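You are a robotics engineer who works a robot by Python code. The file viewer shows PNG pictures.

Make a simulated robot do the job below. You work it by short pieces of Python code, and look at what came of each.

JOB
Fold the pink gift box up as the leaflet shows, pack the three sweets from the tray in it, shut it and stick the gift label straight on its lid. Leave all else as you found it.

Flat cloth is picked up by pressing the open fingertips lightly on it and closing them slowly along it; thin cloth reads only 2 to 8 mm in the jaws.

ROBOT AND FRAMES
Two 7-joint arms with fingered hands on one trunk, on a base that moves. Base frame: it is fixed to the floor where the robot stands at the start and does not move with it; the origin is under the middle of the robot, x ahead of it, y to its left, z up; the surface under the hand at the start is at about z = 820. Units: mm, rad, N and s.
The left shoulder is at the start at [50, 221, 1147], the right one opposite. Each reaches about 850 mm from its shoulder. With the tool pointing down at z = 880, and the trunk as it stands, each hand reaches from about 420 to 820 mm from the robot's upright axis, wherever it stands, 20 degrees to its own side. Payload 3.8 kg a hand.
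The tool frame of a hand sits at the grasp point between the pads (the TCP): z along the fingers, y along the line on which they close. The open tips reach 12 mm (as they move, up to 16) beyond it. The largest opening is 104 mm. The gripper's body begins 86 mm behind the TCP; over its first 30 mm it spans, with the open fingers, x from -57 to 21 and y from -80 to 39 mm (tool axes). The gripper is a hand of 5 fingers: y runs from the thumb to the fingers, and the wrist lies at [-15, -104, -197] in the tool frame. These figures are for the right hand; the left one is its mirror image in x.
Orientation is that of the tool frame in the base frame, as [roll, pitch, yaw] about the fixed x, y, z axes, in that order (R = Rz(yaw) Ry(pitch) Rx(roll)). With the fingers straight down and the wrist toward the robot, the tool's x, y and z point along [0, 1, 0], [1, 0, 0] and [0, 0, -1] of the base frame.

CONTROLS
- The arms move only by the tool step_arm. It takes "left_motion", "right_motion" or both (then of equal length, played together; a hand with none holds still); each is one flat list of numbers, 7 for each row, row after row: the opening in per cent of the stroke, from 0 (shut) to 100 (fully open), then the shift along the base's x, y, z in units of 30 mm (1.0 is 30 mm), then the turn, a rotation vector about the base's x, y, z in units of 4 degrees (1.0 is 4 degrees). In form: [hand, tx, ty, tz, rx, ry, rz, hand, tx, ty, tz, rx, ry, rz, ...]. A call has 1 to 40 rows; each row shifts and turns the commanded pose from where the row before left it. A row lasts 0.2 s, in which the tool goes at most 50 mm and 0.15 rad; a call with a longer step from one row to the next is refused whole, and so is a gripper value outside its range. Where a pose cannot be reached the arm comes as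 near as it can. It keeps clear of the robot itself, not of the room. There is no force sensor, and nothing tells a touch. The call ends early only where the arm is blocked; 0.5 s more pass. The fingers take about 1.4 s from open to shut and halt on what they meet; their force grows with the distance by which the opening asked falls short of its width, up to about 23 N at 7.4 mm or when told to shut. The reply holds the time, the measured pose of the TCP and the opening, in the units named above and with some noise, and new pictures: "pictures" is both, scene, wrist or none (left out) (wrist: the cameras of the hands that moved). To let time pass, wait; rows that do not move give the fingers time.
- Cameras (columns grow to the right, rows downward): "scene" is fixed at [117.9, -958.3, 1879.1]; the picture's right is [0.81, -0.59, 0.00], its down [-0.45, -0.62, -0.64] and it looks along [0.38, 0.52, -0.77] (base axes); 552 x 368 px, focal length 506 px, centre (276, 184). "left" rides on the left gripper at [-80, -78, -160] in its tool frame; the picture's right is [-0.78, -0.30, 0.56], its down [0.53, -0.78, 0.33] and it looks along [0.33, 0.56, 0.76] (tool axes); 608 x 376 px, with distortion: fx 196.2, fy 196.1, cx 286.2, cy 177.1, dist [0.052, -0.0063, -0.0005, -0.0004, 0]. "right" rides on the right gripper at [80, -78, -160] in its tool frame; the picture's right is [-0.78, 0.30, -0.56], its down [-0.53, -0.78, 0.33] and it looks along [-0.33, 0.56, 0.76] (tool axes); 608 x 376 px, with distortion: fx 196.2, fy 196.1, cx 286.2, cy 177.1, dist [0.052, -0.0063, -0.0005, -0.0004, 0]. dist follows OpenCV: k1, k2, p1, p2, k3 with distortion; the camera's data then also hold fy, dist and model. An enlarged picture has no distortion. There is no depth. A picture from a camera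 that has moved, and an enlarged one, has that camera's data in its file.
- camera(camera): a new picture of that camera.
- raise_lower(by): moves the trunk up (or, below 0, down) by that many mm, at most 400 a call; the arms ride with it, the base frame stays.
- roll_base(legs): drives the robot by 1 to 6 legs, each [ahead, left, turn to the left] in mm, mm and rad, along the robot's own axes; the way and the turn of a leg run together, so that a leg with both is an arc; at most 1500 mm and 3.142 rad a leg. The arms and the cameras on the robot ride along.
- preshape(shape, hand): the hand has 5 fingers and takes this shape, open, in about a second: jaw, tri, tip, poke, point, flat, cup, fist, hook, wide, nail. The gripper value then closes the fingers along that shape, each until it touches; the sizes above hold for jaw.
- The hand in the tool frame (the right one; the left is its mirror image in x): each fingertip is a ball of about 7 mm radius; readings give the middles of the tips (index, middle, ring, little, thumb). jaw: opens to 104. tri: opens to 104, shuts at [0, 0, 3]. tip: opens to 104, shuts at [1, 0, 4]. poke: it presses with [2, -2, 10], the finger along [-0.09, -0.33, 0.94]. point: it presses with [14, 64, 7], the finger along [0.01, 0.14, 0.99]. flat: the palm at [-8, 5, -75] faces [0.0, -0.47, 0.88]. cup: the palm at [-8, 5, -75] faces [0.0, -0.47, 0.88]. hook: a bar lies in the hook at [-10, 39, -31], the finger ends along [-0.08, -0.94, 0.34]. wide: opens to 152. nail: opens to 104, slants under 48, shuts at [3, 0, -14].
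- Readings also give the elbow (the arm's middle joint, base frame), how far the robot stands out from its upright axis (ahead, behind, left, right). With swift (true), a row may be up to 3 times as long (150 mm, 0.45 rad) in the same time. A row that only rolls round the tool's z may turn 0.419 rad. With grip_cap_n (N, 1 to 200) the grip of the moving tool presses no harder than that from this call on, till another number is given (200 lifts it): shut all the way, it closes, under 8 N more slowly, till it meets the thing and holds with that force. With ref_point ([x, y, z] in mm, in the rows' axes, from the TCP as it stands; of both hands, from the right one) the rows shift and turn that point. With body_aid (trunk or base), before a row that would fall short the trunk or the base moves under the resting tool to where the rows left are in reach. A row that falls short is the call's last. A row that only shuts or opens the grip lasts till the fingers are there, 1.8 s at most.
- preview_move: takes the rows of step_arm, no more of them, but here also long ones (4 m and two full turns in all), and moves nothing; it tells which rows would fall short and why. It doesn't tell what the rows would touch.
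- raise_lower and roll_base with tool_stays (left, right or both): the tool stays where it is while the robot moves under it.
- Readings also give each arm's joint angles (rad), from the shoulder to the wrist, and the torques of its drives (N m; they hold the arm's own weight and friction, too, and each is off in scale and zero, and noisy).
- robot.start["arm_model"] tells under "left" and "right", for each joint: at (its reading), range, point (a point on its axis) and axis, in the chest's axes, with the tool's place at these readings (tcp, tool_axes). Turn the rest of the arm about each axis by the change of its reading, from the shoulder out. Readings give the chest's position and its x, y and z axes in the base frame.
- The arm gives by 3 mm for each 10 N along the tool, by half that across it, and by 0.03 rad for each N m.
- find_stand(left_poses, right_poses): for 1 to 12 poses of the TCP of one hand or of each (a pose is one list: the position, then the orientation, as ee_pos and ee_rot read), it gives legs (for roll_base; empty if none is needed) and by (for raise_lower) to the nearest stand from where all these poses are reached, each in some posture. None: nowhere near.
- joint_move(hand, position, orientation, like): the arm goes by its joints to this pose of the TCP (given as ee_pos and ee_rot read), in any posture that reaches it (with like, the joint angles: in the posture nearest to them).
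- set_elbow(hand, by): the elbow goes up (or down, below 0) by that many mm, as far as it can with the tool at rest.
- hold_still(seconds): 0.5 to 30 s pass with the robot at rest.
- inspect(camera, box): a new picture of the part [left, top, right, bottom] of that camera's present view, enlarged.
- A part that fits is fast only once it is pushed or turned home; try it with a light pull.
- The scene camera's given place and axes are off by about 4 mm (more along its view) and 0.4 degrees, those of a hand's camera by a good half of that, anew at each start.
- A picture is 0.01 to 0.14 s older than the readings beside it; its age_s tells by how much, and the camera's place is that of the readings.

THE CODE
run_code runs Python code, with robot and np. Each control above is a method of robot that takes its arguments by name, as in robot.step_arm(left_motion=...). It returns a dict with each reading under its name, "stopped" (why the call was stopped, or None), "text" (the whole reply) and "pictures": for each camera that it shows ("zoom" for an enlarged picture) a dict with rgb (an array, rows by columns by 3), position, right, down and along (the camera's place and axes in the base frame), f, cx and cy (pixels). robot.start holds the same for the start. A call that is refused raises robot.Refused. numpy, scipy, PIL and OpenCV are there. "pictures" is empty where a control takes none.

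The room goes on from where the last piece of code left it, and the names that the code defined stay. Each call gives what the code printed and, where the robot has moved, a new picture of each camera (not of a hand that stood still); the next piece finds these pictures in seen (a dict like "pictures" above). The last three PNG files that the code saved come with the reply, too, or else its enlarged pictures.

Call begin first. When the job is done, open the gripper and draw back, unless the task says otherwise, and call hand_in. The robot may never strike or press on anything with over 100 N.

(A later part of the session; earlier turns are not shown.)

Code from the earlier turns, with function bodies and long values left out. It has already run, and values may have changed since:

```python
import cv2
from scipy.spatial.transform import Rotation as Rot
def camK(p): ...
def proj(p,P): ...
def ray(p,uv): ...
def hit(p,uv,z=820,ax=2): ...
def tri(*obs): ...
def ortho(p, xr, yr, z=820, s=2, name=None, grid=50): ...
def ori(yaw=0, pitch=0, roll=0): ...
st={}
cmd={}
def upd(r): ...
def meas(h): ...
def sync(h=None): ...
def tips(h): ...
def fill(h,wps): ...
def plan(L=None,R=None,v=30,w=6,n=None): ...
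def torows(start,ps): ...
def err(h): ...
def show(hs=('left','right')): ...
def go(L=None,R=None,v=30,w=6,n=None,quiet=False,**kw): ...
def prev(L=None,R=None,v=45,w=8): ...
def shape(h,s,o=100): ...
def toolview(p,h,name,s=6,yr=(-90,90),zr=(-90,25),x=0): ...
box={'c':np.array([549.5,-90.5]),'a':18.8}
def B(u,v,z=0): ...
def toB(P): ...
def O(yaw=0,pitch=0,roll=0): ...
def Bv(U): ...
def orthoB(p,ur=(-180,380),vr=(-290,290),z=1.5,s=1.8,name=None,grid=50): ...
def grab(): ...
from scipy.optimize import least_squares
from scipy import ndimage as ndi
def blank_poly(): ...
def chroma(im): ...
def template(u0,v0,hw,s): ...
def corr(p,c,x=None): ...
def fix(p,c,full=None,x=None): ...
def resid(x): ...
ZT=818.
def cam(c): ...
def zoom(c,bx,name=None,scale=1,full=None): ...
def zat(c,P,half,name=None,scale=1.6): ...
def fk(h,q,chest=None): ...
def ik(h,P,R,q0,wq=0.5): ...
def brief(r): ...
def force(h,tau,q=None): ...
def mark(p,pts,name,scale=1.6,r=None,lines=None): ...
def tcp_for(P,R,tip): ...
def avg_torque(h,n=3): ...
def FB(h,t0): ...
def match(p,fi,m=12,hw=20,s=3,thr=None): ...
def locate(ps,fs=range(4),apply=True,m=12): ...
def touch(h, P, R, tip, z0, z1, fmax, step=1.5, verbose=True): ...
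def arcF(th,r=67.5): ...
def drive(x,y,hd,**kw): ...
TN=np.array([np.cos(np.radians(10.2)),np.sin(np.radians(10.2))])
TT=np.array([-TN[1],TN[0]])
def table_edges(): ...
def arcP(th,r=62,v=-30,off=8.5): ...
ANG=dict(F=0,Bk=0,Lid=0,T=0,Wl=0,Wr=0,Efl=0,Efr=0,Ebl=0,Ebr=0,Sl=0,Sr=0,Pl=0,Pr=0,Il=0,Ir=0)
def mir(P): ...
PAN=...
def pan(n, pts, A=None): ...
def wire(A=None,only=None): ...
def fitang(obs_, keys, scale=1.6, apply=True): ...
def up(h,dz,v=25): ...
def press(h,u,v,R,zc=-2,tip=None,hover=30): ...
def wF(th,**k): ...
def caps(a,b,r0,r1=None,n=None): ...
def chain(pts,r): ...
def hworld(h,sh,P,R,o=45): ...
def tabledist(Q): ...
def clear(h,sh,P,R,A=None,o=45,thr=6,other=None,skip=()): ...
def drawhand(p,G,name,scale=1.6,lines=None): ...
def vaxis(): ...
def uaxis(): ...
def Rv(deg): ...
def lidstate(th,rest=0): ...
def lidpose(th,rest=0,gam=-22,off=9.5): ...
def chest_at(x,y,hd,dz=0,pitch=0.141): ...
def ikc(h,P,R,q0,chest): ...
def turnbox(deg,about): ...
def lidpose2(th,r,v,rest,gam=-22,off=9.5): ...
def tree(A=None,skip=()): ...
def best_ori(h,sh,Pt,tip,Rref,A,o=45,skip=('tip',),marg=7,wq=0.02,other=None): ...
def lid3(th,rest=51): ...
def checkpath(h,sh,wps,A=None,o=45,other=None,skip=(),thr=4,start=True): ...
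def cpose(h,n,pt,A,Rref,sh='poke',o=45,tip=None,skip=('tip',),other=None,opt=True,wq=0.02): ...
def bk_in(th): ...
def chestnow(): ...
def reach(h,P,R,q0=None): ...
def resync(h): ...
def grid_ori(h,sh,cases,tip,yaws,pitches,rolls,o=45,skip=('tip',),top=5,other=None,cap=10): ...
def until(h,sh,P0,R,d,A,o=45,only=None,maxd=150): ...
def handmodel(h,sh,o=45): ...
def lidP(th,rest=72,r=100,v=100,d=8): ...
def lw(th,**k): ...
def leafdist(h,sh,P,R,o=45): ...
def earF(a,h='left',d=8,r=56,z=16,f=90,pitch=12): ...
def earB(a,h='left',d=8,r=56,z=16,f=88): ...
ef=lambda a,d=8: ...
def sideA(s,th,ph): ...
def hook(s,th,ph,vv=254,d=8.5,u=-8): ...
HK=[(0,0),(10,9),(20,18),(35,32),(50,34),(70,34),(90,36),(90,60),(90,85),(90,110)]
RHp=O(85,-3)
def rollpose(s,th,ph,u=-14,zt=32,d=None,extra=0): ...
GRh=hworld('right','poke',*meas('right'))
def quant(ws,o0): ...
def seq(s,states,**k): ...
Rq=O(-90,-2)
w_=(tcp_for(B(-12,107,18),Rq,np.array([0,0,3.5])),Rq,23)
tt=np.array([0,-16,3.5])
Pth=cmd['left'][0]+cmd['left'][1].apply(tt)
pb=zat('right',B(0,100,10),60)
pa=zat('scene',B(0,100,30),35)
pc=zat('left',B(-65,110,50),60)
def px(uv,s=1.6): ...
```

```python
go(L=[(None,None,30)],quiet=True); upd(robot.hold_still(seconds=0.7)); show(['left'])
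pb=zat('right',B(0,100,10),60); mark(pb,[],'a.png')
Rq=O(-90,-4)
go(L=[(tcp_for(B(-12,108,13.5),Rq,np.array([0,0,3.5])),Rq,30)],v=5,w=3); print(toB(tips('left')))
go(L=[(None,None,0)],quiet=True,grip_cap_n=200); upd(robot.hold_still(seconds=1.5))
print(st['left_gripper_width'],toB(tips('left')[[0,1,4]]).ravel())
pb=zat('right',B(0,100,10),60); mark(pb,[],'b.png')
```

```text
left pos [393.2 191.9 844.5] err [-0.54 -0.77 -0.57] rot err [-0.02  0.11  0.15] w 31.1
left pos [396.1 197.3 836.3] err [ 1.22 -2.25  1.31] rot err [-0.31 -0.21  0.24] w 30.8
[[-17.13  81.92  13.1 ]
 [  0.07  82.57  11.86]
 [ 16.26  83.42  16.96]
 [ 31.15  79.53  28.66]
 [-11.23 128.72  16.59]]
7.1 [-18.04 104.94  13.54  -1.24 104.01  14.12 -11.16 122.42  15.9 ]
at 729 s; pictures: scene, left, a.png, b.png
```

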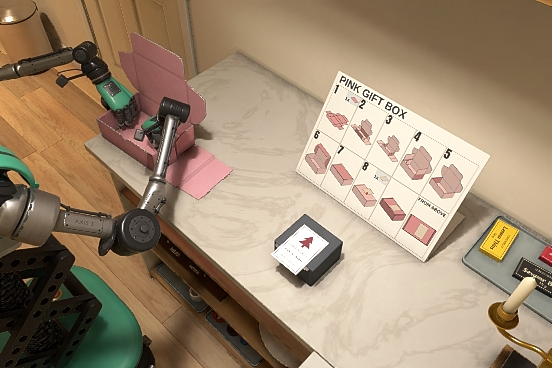

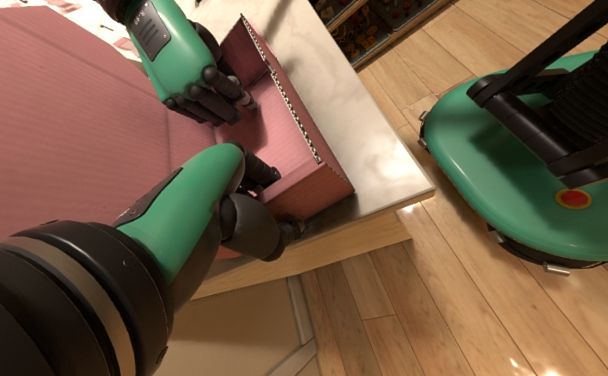

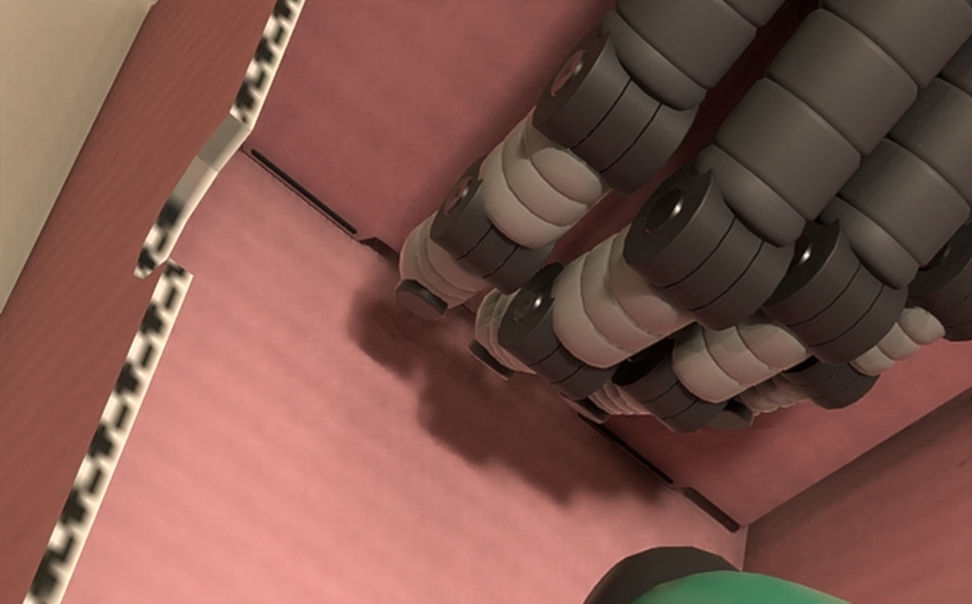

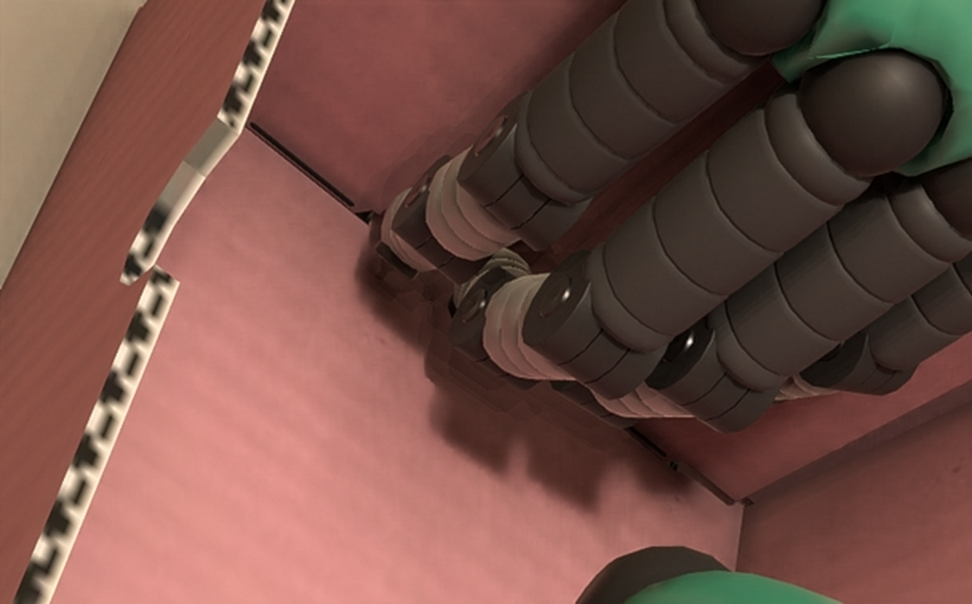

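```python
go(L=[(None,None,32)],quiet=True); upd(robot.hold_still(seconds=0.7))
go(L=[(cmd['left'][0]+[0,0,85],O(-90,0),32)],v=12,quiet=True)
locate([cam('scene'),cam('left'),cam('right')],[10,12,2,3],m=12)
ANG.update(sideA(1,90,180))
pb=zat('right',B(0,108,10),60); mark(pb,[],'a.png')
pa=zat('scene',B(0,105,30),35); mark(pa,[],'b.png')
pc=zat('left',B(-40,110,50),90); mark(pc,[],'c.png')
```

```text
10 [-0.1  0.2] 0.98; 12 [-0.2  0.3] 0.97; 10 [-0.8  0.2] 0.97; 
shift [-0.44  0.23] turn 0.02 res 0.5
{'c': array([435.29,  99.24]), 'a': np.float64(15.820923716701303)}
at 733 s; pictures: scene, left, a.png, b.png, c.png
```

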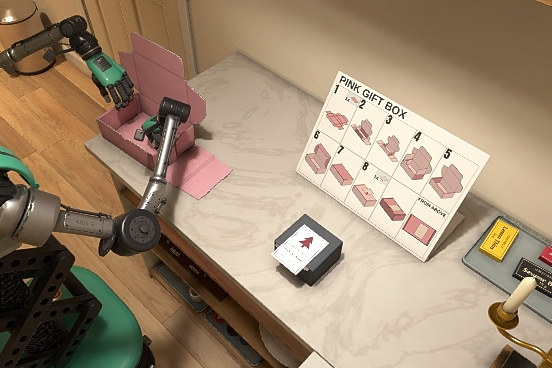

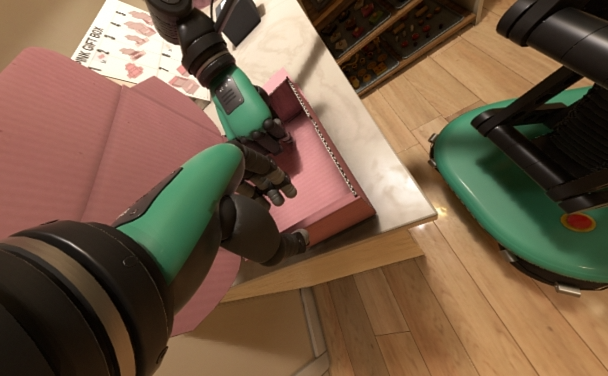

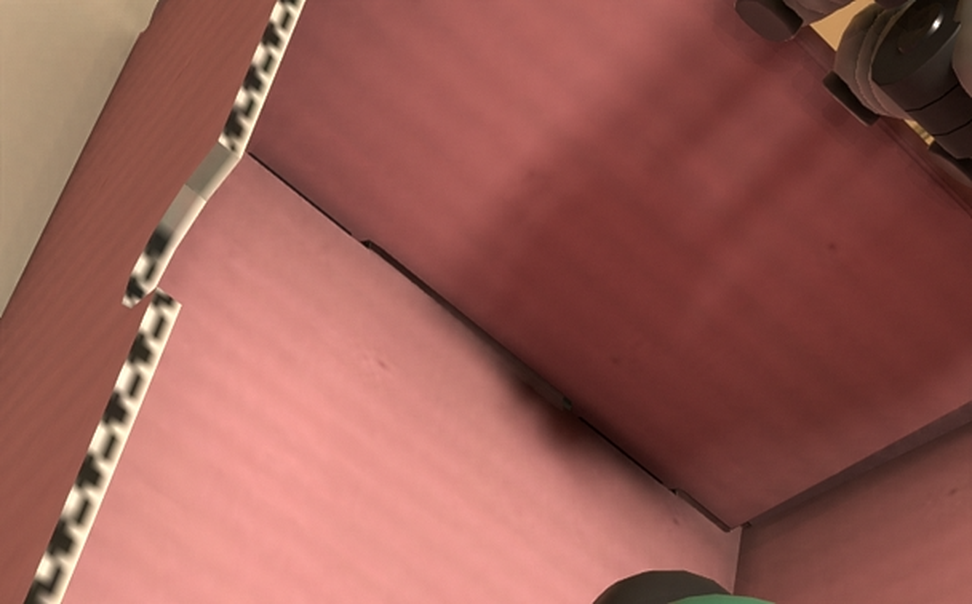

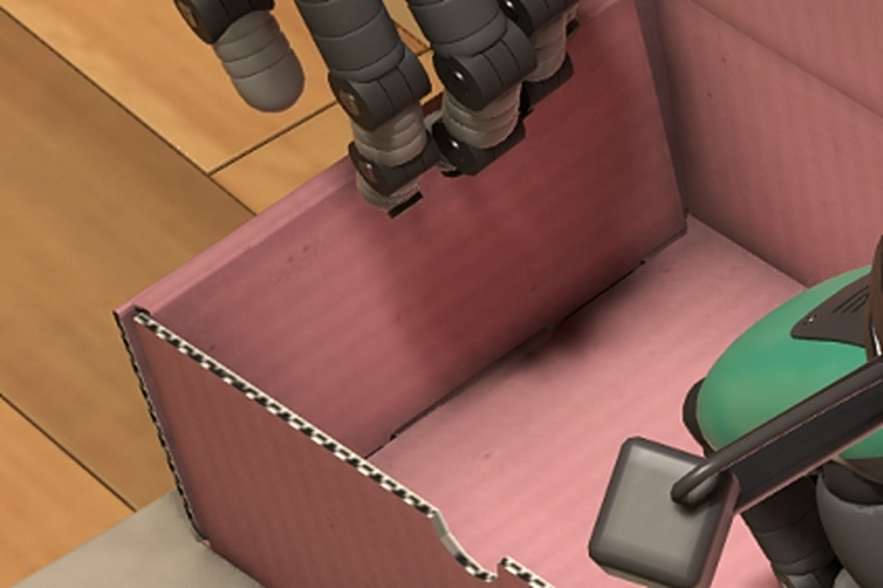

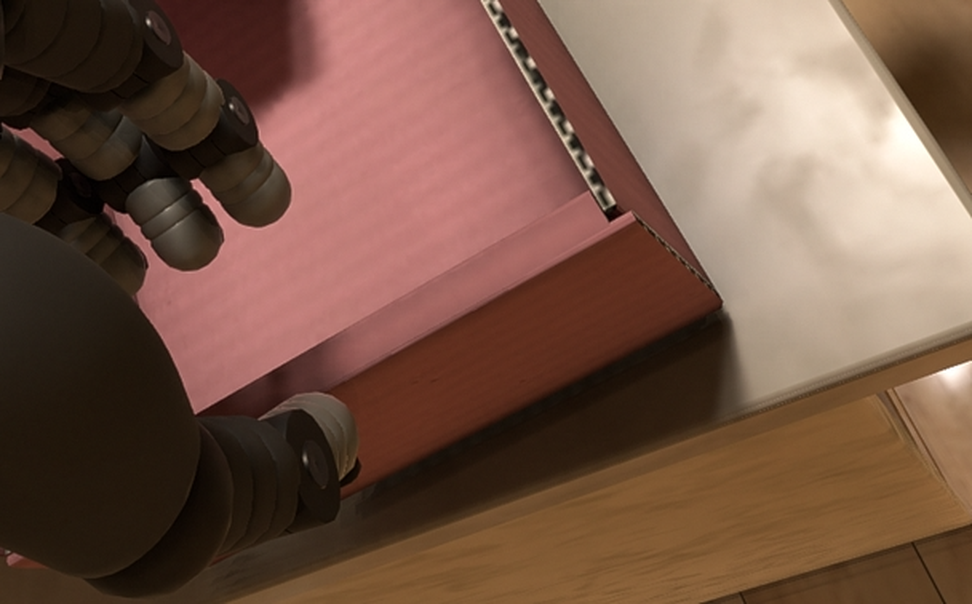

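```python
up('right',16,v=5); go(R=[(B(-10,-55,125),RHp),(B(-15,-300,125),O(90,20))],quiet=True); shape('right','nail',45)
S=B(-510,-70); drive(S[0],S[1],18,tool_stays='both')
resync('left'); resync('right')
locate([cam('scene'),cam('left'),cam('right')],[10,12,2,3],m=12)
Rq=O(-90,0); wq=(tcp_for(B(-12,113,48),Rq,np.array([0,0,3.5])),Rq,32)
checkpath('left','jaw',[(wq[0]+[0,0,60],Rq),wq],o=32)
hk=hook(-1,0,0,d=8.5)[0]
pre=[(hk[0]-vaxis()*45+[0,0,60],hk[1]),(hk[0]-vaxis()*38+[0,0,29],hk[1])]
checkpath('right','nail',pre); print(clear('right','nail',hk[0]+[0,0,29-3],hk[1],{'Sr':0},skip=()),reach('right',*pre[1]),leafdist('right','nail',*pre[1]))
prev(L=[(wq[0]+[0,0,60],Rq),wq],R=pre);
```

```text
['clock: 745.0', 'trunk travel left (down, up): [-224.0, 232.0]', 'robot x, y, heading: [-33.5, -101.3, 0.316]', 'chest position: [-24.9, -100.1, 1149.6]']
10 [1.  4.6] 0.98; 10 [0.5 1.7] 0.97; 12 [-0.  -1.8] 0.96; 10 [0.2 7.2] 0.99; 
shift [12.93  1.13] turn -2.7 res 2.9
{'c': array([447.42, 103.85]), 'a': np.float64(13.12502189924557)}
path left clear
path right clear
[] (array([ 0.53,  0.7 , -0.24,  1.4 ,  1.93, -1.47, -1.41]), np.float64(0.0)) 177
every row is in reach
left fingertips at the last pose, as now bent (base frame): [[408.0, 186.0, 865.0], [424.0, 190.0, 865.0], [441.0, 193.0, 869.0], [456.0, 195.0, 881.0], [403.0, 233.0, 866.0]]
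right fingertips at the last pose, as now bent (base frame): [[494.0, -131.0, 876.0], [515.0, -174.0, 886.0], [532.0, -177.0, 891.0], [544.0, -179.0, 896.0], [506.0, -182.0, 844.0]]
at 749 s; pictures: scene, right
```

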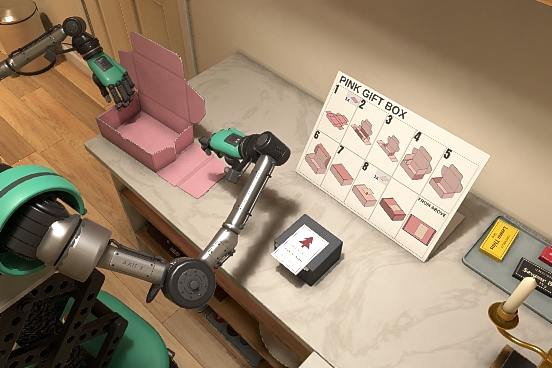

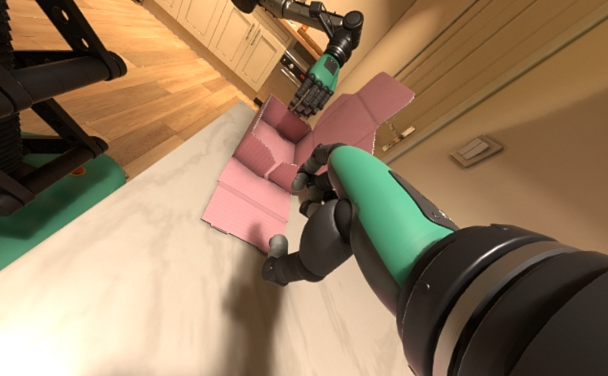

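```python
box['c']=np.array([435.3,99.2]); box['a']=15.8
def silfit(ps,keys=(),rng=9,pose=True,iters=3,only=None,verbose=True):
    keys=list(keys); names=only or list(PAN)
    E=[]
    for n in names:
        ol=np.array(PAN[n][3],float); cl=np.vstack([ol,ol[:1]])
        for a,b in zip(cl[:-1],cl[1:]):
            L=np.linalg.norm(b-a)
            if L<12: continue
            for t in np.linspace(0.12,0.88,max(2,int(L/9))): E.append((n,a+(b-a)*t,(b-a)/L))
    grp={n:[i for i,e in enumerate(E) if e[0]==n] for n in names}
    F2=np.array([e[1] for e in E]); D2=np.array([e[2] for e in E])
    def pts(F,A):
        out=np.zeros((len(F),3))
        for n,ix in grp.items():
            if ix: out[ix]=pan(n,F[ix],A)
        return out
    CH=[ndi.gaussian_filter(chroma(p['rgb']),0.7) for p in ps]
    tot=np.zeros(3)
    for it in range(iters):
        O_=[]; U=pts(F2,None); U2=pts(F2+D2,None)
        for p,ch in zip(ps,CH):
            H,W=ch.shape; M=np.zeros((H,W),np.uint8)
            for ln in wire():
                ln=np.vstack([ln,ln[:1]]); uv=proj(p,np.vstack([np.linspace(a,b,6) for a,b in zip(ln[:-1],ln[1:])]))
                if abs(uv).max()<8000: cv2.fillPoly(M,[uv.round().astype(np.int32)],1)
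            uv=proj(p,Bv(U)); tg=proj(p,Bv(U2))-uv
            for i in range(len(E)):
                if not(3<uv[i,0]<W-4 and 3<uv[i,1]<H-4) or np.linalg.norm(tg[i])<0.15: continue
                nr=np.array([tg[i,1],-tg[i,0]]); nr/=np.linalg.norm(nr)
                ins=lambda s_: M[int(np.clip(round(uv[i,1]+nr[1]*s_),0,H-1)),int(np.clip(round(uv[i,0]+nr[0]*s_),0,W-1))]
                if ins(3)==ins(-3): continue
                if ins(3): nr=-nr
                sc=p['f']/((Bv(U[i])-p['position'])@p['along']); R_=max(3,(rng if it==0 else rng/2)*sc)
                ss=np.arange(-R_,R_,0.5); q=uv[i]+ss[:,None]*nr
                if q.min()<0 or q[:,0].max()>W-1 or q[:,1].max()>H-1: continue
                c=ndi.map_coordinates(ch,[q[:,1],q[:,0]],order=1); g=-(c[4:]-c[:-4]); j=g.argmax()
                if g[j]<0.045 or c[max(0,j-2)]<0.085: continue
                O_.append((p,i,q[j+2],nr,sc))
        if len(O_)<8: print('too few',len(O_)); return
        def f(x):
            A=dict(zip(keys,x[3:])); Q=pts(F2,A); a=x[2]/100; c,s_=np.cos(a),np.sin(a)
            Q=np.c_[Q[:,0]*c-Q[:,1]*s_+x[0],Q[:,0]*s_+Q[:,1]*c+x[1],Q[:,2]]; Wd=Bv(Q); pr={id(p):proj(p,Wd) for p in ps}
            return np.r_[[((pr[id(p)][i]-q)@nr)/sc+0.6 for p,i,q,nr,sc in O_],x[:3]*(0.05 if pose else 100),(x[3:]-np.array([ANG[k] for k in keys]))*0.05]
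        s=least_squares(f,np.r_[0,0,0,[ANG[k] for k in keys]],loss='cauchy',f_scale=1.0); x=s.x
        box['c']=B(x[0],x[1])[:2]; box['a']+=np.degrees(x[2]/100); tot+=x[:3]; ANG.update({k:float(v) for k,v in zip(keys,x[3:])})
    if verbose: print('fit n',len(O_),'med',np.median(abs(s.fun[:len(O_)])).round(2),'shift',tot[:2].round(1),'turn',round(np.degrees(tot[2]/100),2),{k:round(ANG[k],1) for k in keys},box['c'],round(box['a'],2))
ps=[zat('scene',B(0,-40,110),100),cam('right'),cam('left')]
silfit(ps,['Bk','Lid','T','Wl','Wr'])
mark(ps[0],[],'a.png',lines=wire()); mark(ps[1],[],'b.png',lines=wire())
```

```text
fit n 584 med 0.74 shift [1.5 4.8] turn -0.3 {'Bk': 82.4, 'Lid': 5.0, 'T': 1.9, 'Wl': 3.4, 'Wr': 2.4} [435.42 104.24] 15.5
at 749 s; pictures: a.png, b.png
```

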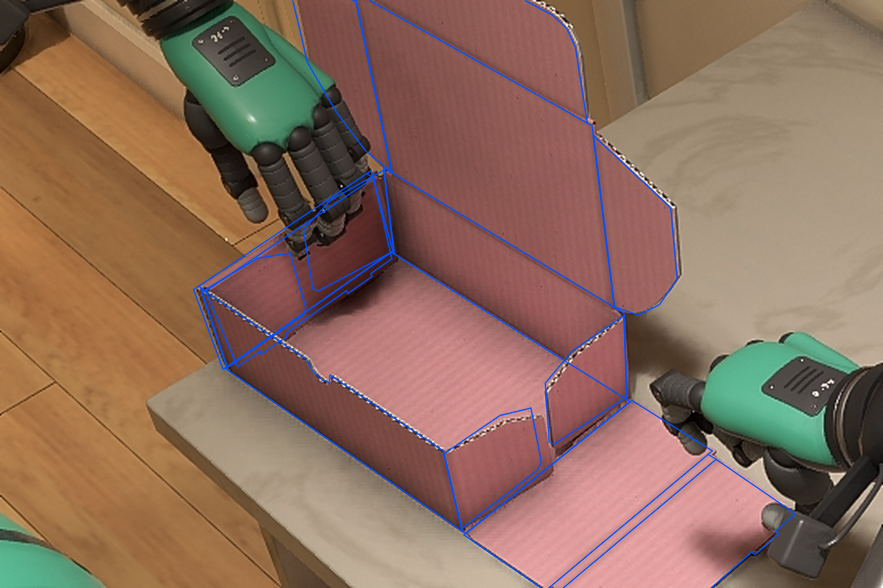

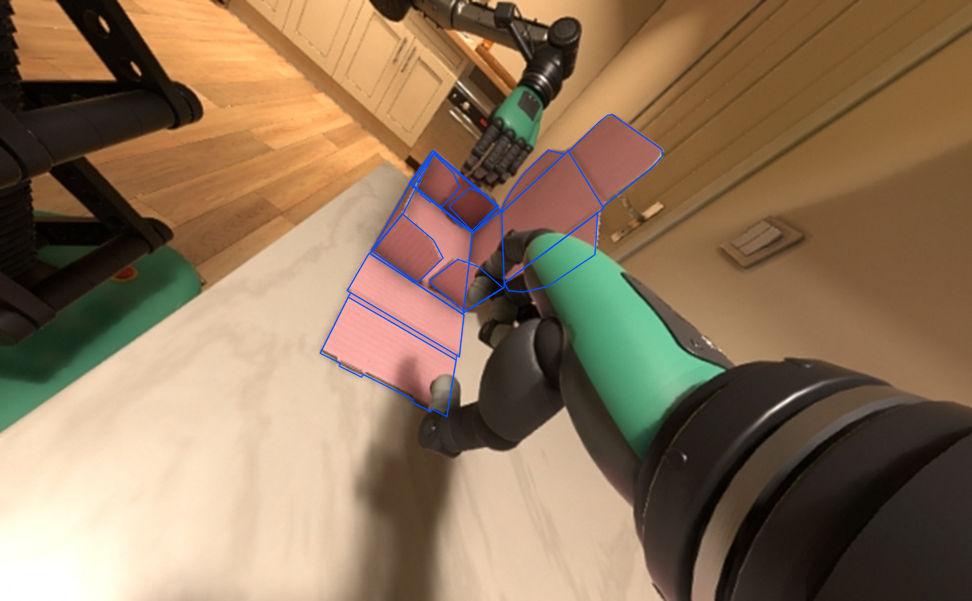

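```python
ANG.update(Efr=80,Bk=83.5,Lid=4)
Rq=O(-90,0); wq=(tcp_for(B(-12,113,50),Rq,np.array([0,0,3.5])),Rq,32)
hk=hook(-1,0,0,d=8.5)[0]
pre=[(hk[0]-vaxis()*45+[0,0,60],hk[1]),(hk[0]-vaxis()*38+[0,0,29],hk[1])]
go(L=[(wq[0]+[0,0,50],Rq),wq],R=pre,v=12,quiet=True); print(toB(tips('left')[[0,4]]),toB(tips('right')[[0,4]]))
go(L=[(None,None,0)],quiet=True); upd(robot.hold_still(seconds=0.5)); print(st['left_gripper_width'])
def about(P,R,pt,axis,deg):
    D=Rot.from_rotvec(axis*np.radians(deg)); return pt+D.apply(P-pt),D*R
piv=B(0,117,0); tilt=[about(wq[0],Rq,piv,uaxis(),-t) for t in (4,8,10)]
go(L=tilt,w=2)
pa=zat('right',B(0,-230,20),130); mark(pa,[],'a.png',lines=wire(None,['Ir','Sr','base']))
pb=zat('scene',B(0,-100,40),80); mark(pb,[],'b.png',lines=wire(None,['Ir','Sr','base']))
```

```text
[[-21.29  88.58  50.86]
 [-15.94 135.11  51.06]] [[  -8.28 -237.35   58.86]
 [  -7.67 -290.6    27.1 ]]
4.3
left pos [389.2 216.4 870.7] err [-1.95 -2.53 -0.68] rot err [0.13 0.16 0.08] w 3.1
at 755 s; pictures: scene, right, left, a.png, b.png
```

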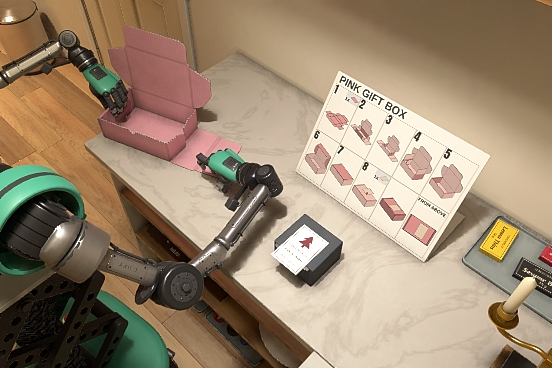

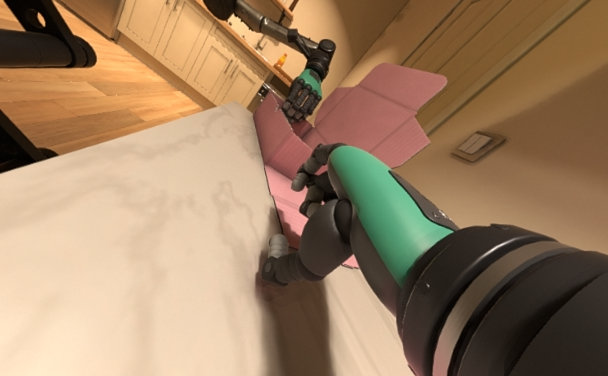

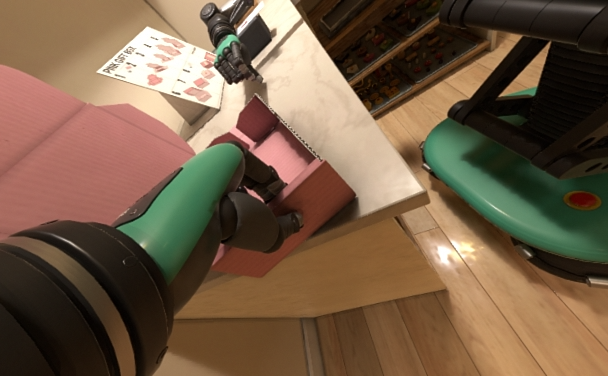

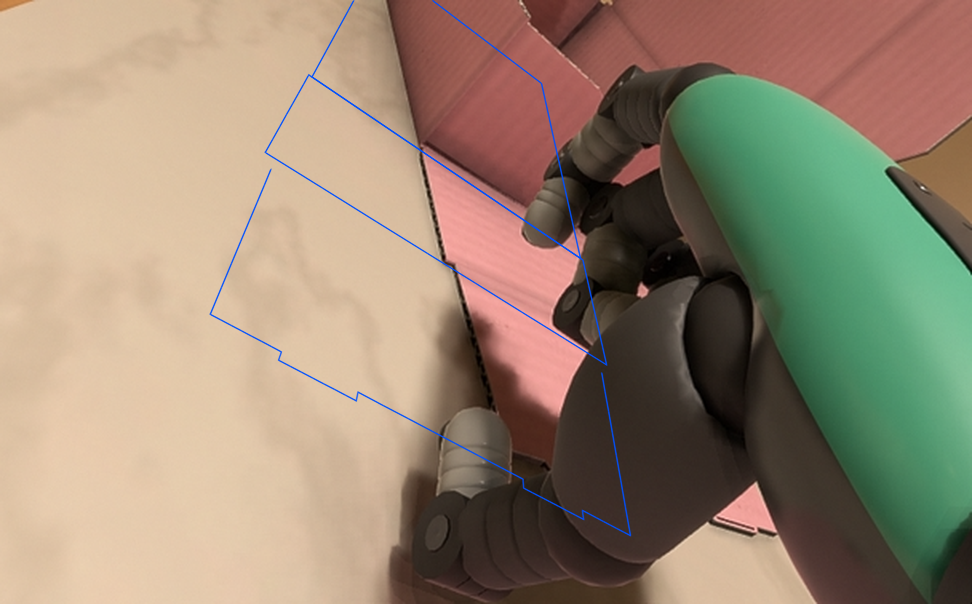

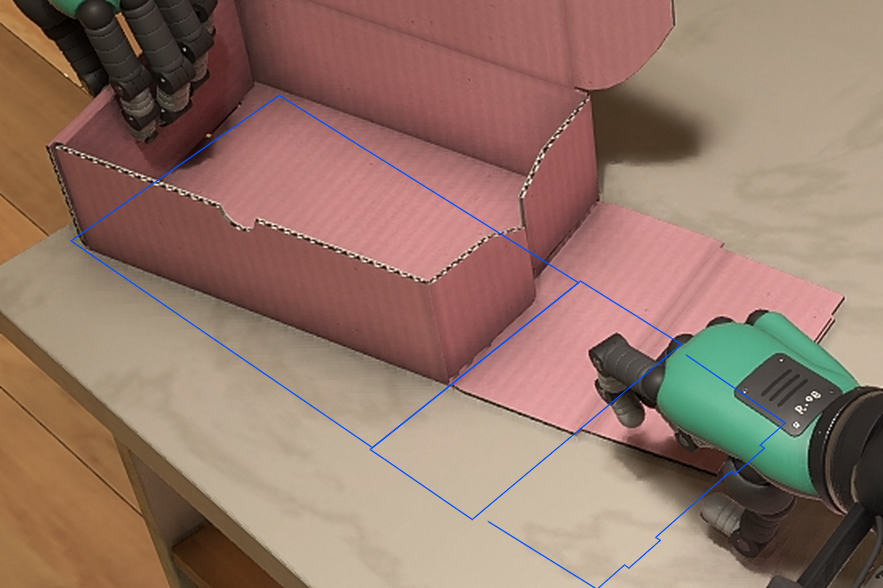

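```python
import inspect as _i
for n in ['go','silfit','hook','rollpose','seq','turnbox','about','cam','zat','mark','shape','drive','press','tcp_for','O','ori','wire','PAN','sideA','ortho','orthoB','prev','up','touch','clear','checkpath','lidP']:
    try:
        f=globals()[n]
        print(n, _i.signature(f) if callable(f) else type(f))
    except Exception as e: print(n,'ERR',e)
print(box, ANG)
print(HK)
brief()
```

```text
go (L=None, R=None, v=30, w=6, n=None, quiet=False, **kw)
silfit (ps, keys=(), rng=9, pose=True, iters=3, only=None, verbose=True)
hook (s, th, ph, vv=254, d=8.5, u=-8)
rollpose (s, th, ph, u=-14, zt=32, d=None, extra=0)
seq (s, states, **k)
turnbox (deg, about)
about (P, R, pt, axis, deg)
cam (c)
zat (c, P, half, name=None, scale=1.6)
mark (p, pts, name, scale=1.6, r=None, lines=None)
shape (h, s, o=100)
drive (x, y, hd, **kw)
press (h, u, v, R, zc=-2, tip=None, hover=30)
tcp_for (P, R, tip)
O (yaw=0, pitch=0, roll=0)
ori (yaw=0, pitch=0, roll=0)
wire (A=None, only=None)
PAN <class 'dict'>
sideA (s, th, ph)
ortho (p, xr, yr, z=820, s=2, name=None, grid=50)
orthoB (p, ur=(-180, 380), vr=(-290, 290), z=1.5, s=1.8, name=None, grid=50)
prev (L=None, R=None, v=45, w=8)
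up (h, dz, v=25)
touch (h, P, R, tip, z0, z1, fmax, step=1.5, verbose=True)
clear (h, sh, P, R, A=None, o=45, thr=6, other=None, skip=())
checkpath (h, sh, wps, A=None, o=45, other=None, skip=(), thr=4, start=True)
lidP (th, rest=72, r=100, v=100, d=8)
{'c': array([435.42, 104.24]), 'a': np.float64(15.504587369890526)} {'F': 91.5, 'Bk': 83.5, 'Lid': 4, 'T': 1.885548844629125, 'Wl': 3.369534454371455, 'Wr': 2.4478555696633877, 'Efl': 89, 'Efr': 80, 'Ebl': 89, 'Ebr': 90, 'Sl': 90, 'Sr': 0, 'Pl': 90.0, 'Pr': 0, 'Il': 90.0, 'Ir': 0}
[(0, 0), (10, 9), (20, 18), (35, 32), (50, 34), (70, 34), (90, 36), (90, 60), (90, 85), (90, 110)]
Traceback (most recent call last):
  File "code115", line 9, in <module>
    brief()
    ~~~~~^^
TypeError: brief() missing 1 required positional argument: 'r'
at 755 s; pictures: none, as the robot has not moved
```

```python
ps=cam('scene'); pl=cam('left'); pr=cam('right')
zs=zat('scene',B(60,0,20),110)
mark(zs,[],'a.png',lines=wire())
mark(pl,[],'b.png',lines=wire())
mark(pr,[],'c.png',lines=wire())
```

```text
at 755 s; pictures: a.png, b.png, c.png
```

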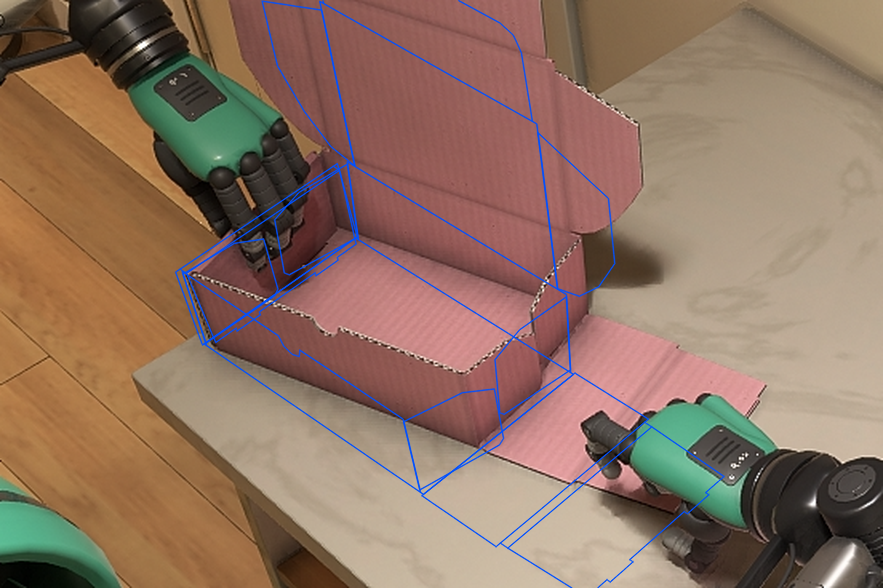

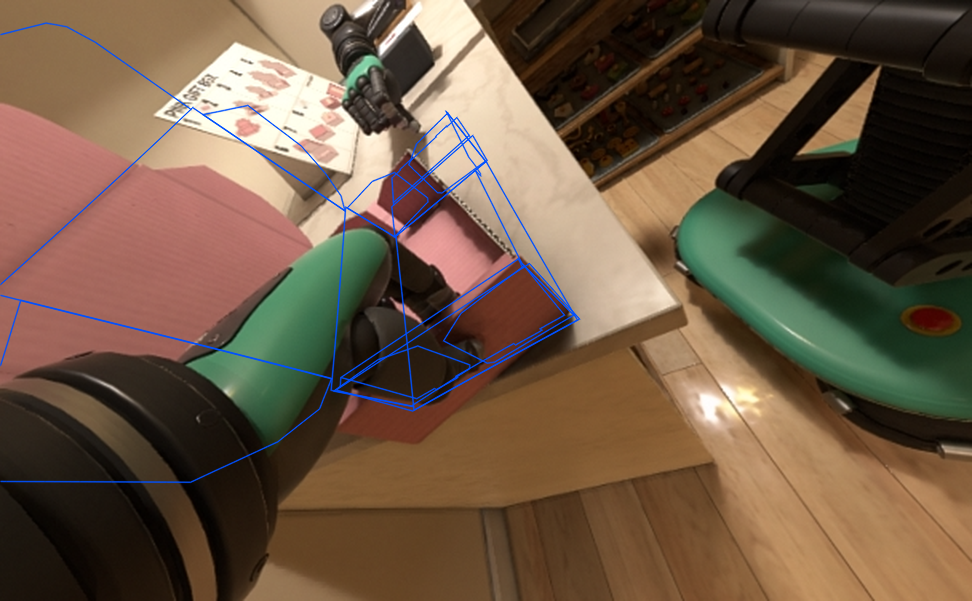

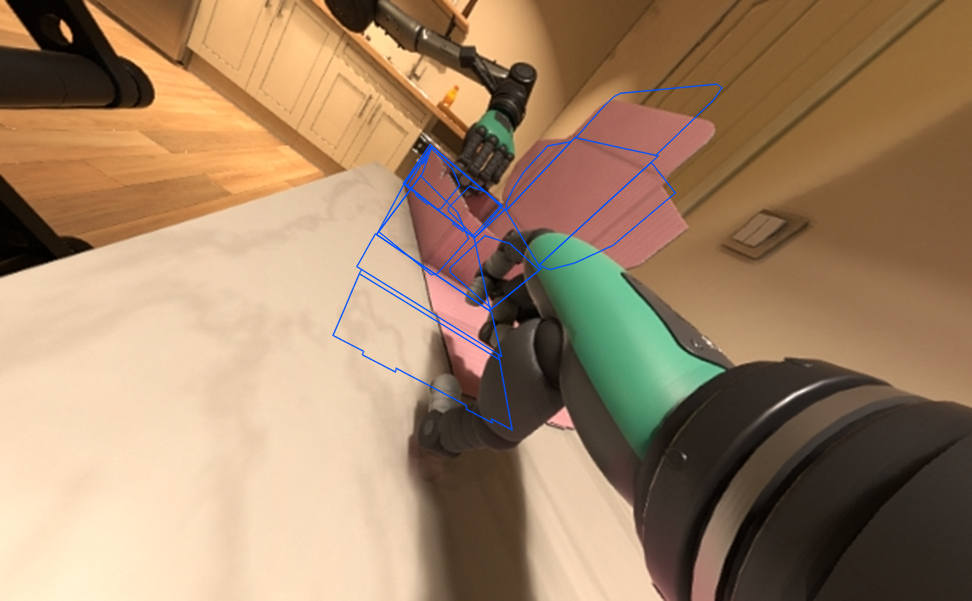

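```python
print(PAN)
show()
print(toB(tips('left')), toB(tips('right')))
z1=zat('right',B(-20,-230,5),90,'a.png')
z2=zat('scene',B(0,-200,5),55,'b.png')
```

```text
{'base': (None, 0, 0, [(-73.5, -116.5), (-73.5, 116.5), (73.5, 116.5), (73.5, -116.5), (-73.5, -116.5)]), 'F': ('base', 0, -73.5, [(-73.5, 113.5), (-146, 113.5), (-146, 11), (-138, 8), (-135, 0), (-138, -8), (-146, -11), (-146, -113.5), (-73.5, -113.5)]), 'Bk': ('base', 0, 73.5, [(73.5, 113.5), (145.5, 113.5), (145.5, -113.5), (73.5, -113.5)]), 'Lid': ('Bk', 0, 145.5, [(145.5, 105), (288, 105), (288, -105), (145.5, -105)]), 'T': ('Lid', 0, 288, [(288, 101), (342, 101), (353, 96), (357, 85), (357, -85), (353, -96), (342, -101), (288, -101)]), 'Wl': ('Lid', 1, 105, [(146, 105), (153, 128), (175, 150), (207, 169), (262, 169), (281, 105), (146, 105)]), 'Wr': ('Lid', 1, -105, [(146, -105), (153, -128), (175, -150), (207, -169), (262, -169), (281, -105), (146, -105)]), 'Ebl': ('Bk', 1, 113.5, [(76, 113.5), (76, 179), (80, 183), (129, 183), (141, 159), (143.5, 113.5), (76, 113.5)]), 'Ebr': ('Bk', 1, -113.5, [(76, -113.5), (76, -179), (80, -183), (129, -183), (141, -159), (143.5, -113.5), (76, -113.5)]), 'Efl': ('F', 1, 113.5, [(-76, 113.5), (-76, 179), (-80, 183), (-129, 183), (-141, 159), (-143.5, 113.5), (-76, 113.5)]), 'Efr': ('F', 1, -113.5, [(-76, -113.5), (-76, -179), (-80, -183), (-129, -183), (-141, -159), (-143.5, -113.5), (-76, -113.5)]), 'Sl': ('base', 1, 116.5, [(-75, 116.5), (-75, 189), (75, 189), (75, 116.5), (-75, 116.5)]), 'Sr': ('base', 1, -116.5, [(-75, -116.5), (-75, -189), (75, -189), (75, -116.5), (-75, -116.5)]), 'Pl': ('Sl', 1, 189, [(-71, 189), (-71, 196), (71, 196), (71, 189)]), 'Pr': ('Sr', 1, -189, [(-71, -189), (-71, -196), (71, -196), (71, -189)]), 'Il': ('Pl', 1, 196, [(-71, 196), (-68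, 267), (-49, 267), (-49, 270), (-27, 270), (-27, 267), (27, 267), (27, 270), (49, 270), (49, 267), (68, 267), (71, 196)]), 'Ir': ('Pr', 1, -196, [(-71, -196), (-68, -267), (-49, -267), (-49, -270), (-27, -270), (-27, -267), (27, -267), (27, -270), (49, -270), (49, -267), (68, -267), (71, -196)])}
left pos [389.2 216.4 870.7] err [-1.95 -2.53 -0.68] rot err [0.13 0.16 0.08] w 3.1
right pos [ 497.  -144.8  848.8] err [-0.53  1.77  1.75] rot err [-0.44 -0.12  0.17] w 47.0
[[-17.75 108.31  49.53]
 [ -2.95 111.21  49.71]
 [ 13.45 114.26  53.72]
 [ 27.57 116.5   65.89]
 [-15.88 128.06  49.86]] [[  -8.2  -237.47   58.76]
 [   1.75 -284.52   68.93]
 [  18.07 -292.08   73.88]
 [  28.78 -295.56   79.59]
 [  -7.64 -290.72   27.  ]]
at 755 s; pictures: a.png, b.png
```

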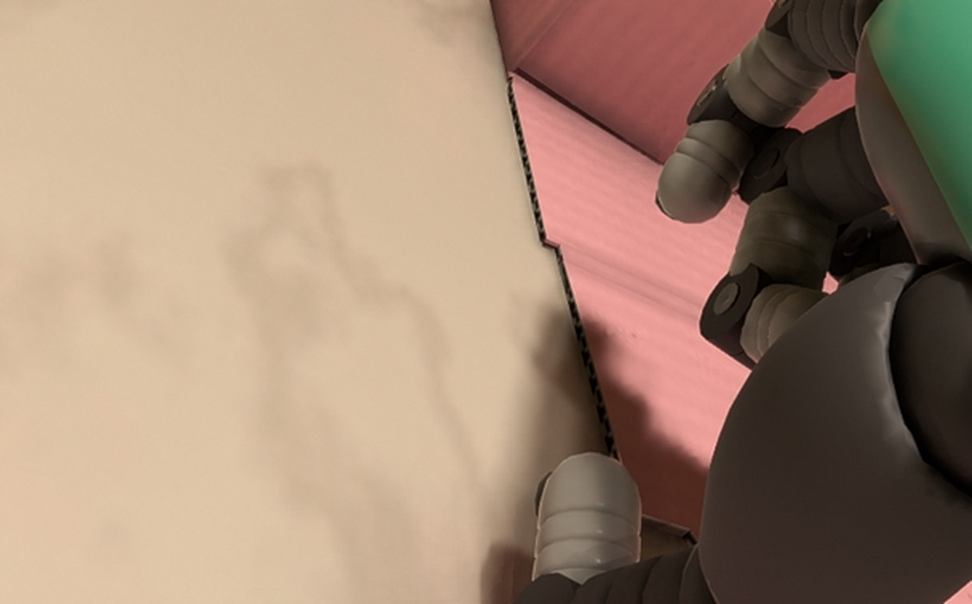

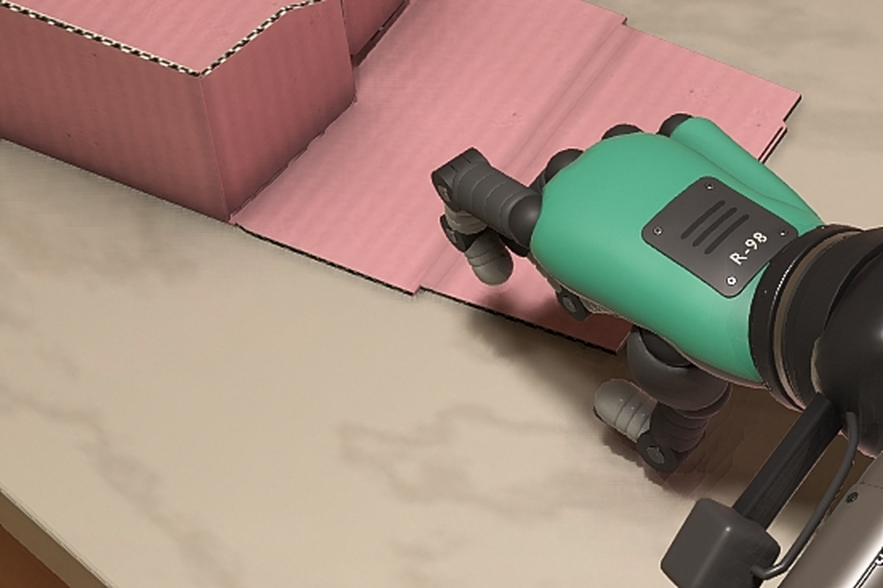

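```python
up('right',70)
print(wq[0], cmd['left'][0])
go(L=[(wq[0],wq[1])],v=10,w=3)
turnbox(14,(-12,113))
ps=zat('scene',B(60,0,60),110); pl=cam('left'); pr=cam('right')
silfit([ps,pr],rng=14); silfit([ps,pr],keys=['Bk','F','Lid'],rng=6)
mark(ps,[],'a.png',lines=wire()); mark(pr,[],'c.png',lines=wire())
print(toB(tips('left')))
print('cN',TN[:2]@box['c']-311,'cT',148.4-TT[:2]@box['c'])
```

```text
[393.65 209.92 871.5 ] [391.15 218.93 871.38]
left pos [390.5 209.3 870.7] err [-3.15 -0.62 -0.8 ] rot err [ 0.01 -0.17  0.14] w 4.4
fit n 409 med 1.49 shift [-13.5  -1.1] turn -8.27 {} [448.78 109.78] 21.23
fit n 425 med 0.99 shift [-0.4  1.1] turn 0.08 {'Bk': 82.6, 'F': 88.2, 'Lid': 4.3} [448.05 110.63] 21.31
[[-26.61 104.47  48.68]
 [ -6.77 103.9   50.04]
 [  9.61 102.98  52.79]
 [ 23.56 102.11  64.43]
 [-16.29 122.43  50.3 ]]
cN 149.55839126050722 cT 118.85622917048086
at 758 s; pictures: scene, right, left, a.png, c.png
```

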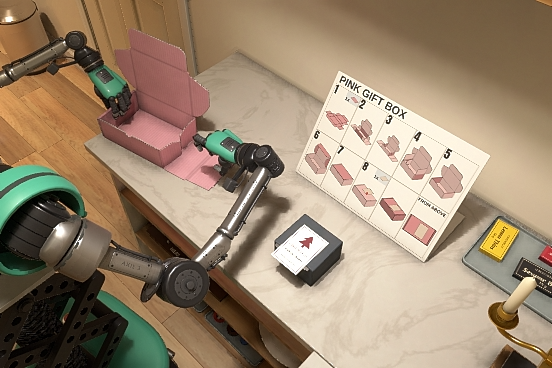

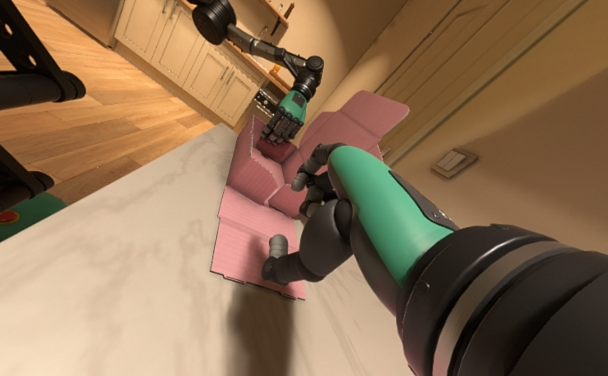

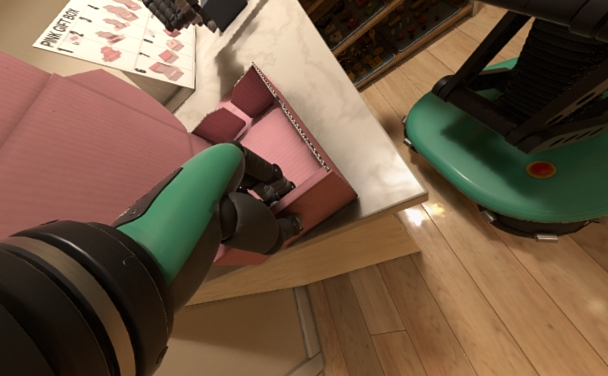

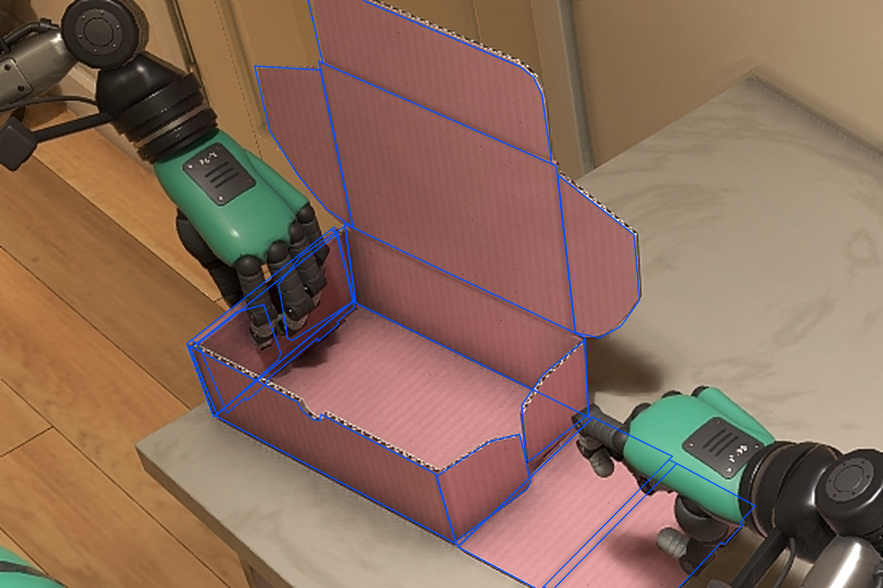

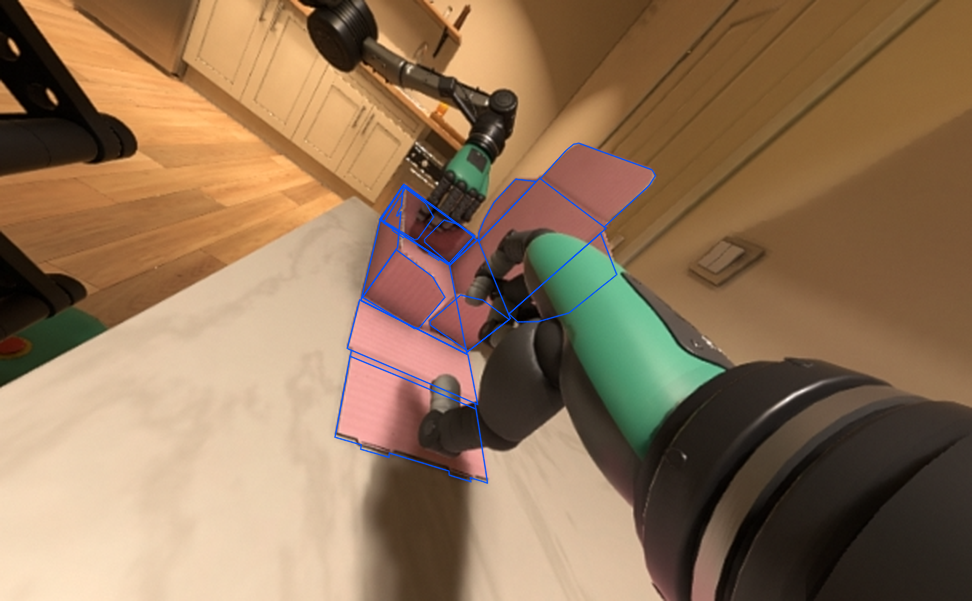

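```python
go(R=[(np.array([420,-300,960.]),ori(90,32))],quiet=True)
drive(-122,-10,5,tool_stays='both')
show()
# plan the move of the box by the pinch
ct=TN[:2]*(311+72)+TT[:2]*(148.4-178); at=1.0
da=at-box['a']; c0=np.r_[box['c'],ZT]
P,R=cmd['left'][:2]
P1,R1=about(P,R,c0,np.array([0,0,1.]),da); P1=P1+np.r_[ct-box['c'],0]
print(ct,P1)
prev(L=[(P1,R1)])
```

```text
['clock: 764.6', 'trunk travel left (down, up): [-225.0, 232.0]', 'robot x, y, heading: [-122.3, -11.7, 0.087]', 'chest position: [-112.0, -11.1, 1151.4]']
left pos [391.1 209.4 871.8] err [-2.55 -0.52  0.3 ] rot err [-0.03 -0.01  0.25] w 3.0
right pos [ 420.7 -298.6  961.3] err [0.7 1.4 1.3] rot err [0.06 0.17 0.03] w 47.0
[382.19  38.69] [365.65 150.69 871.5 ]
every row is in reach
left fingertips at the last pose, as now bent (base frame): [[356.0, 141.0, 867.0], [374.0, 142.0, 867.0], [390.0, 141.0, 871.0], [406.0, 141.0, 884.0], [363.0, 160.0, 868.0]]
at 765 s; pictures: scene, right
```

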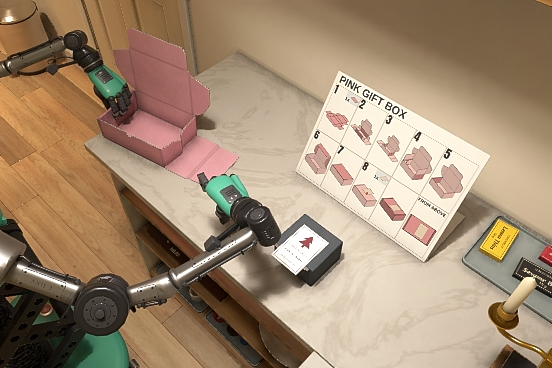

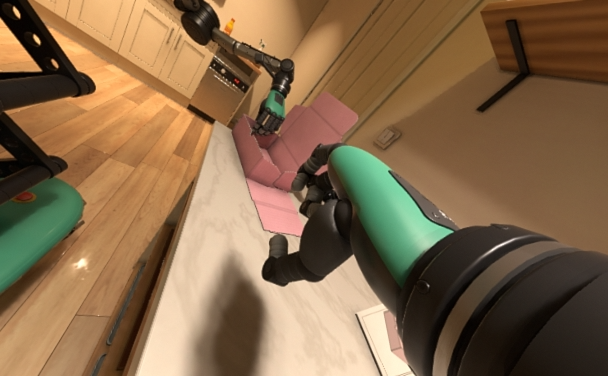

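```python
def movebox(h,ct,at,frac=1.0,v=8,w=2,dz=0):
    da=(at-box['a'])*frac; d=(np.array(ct)-box['c'])*frac; c0=np.r_[box['c'],ZT]
    P,R=cmd[h][:2]; P1,R1=about(P,R,c0,np.array([0,0,1.]),da); P1=P1+np.r_[d,dz]
    go(**{h[0].upper():[(P1,R1)]},v=v,w=w); box['c']=box['c']+d; box['a']+=da
def look(keys=(),rng=10,hands=('right',),P=(60,0,60),half=110,pose=True):
    ps=[zat('scene',B(*P),half)]+[cam(h) for h in hands]
    silfit(ps,rng=rng,verbose=False,pose=pose); silfit(ps,keys=keys,rng=6,pose=pose)
    for p,n in zip(ps,'abc'): mark(p,[],n+'.png',lines=wire())
    print('cN',round(TN[:2]@box['c']-311,1),'cT',round(148.4-TT[:2]@box['c'],1))
    return ps
movebox('left',ct,at,0.65)
look()
```

```text
left pos [371.4 171.9 872.4] err [-3.56 -1.06  0.9 ] rot err [-0.08 -0.29  0.28] w 3.0
fit n 380 med 0.61 shift [-0.  -0.2] turn -0.01 {} [410.12  64.24] 11.52
cN 104.0 cT 157.8
at 767 s; pictures: scene, left, a.png, b.png
```

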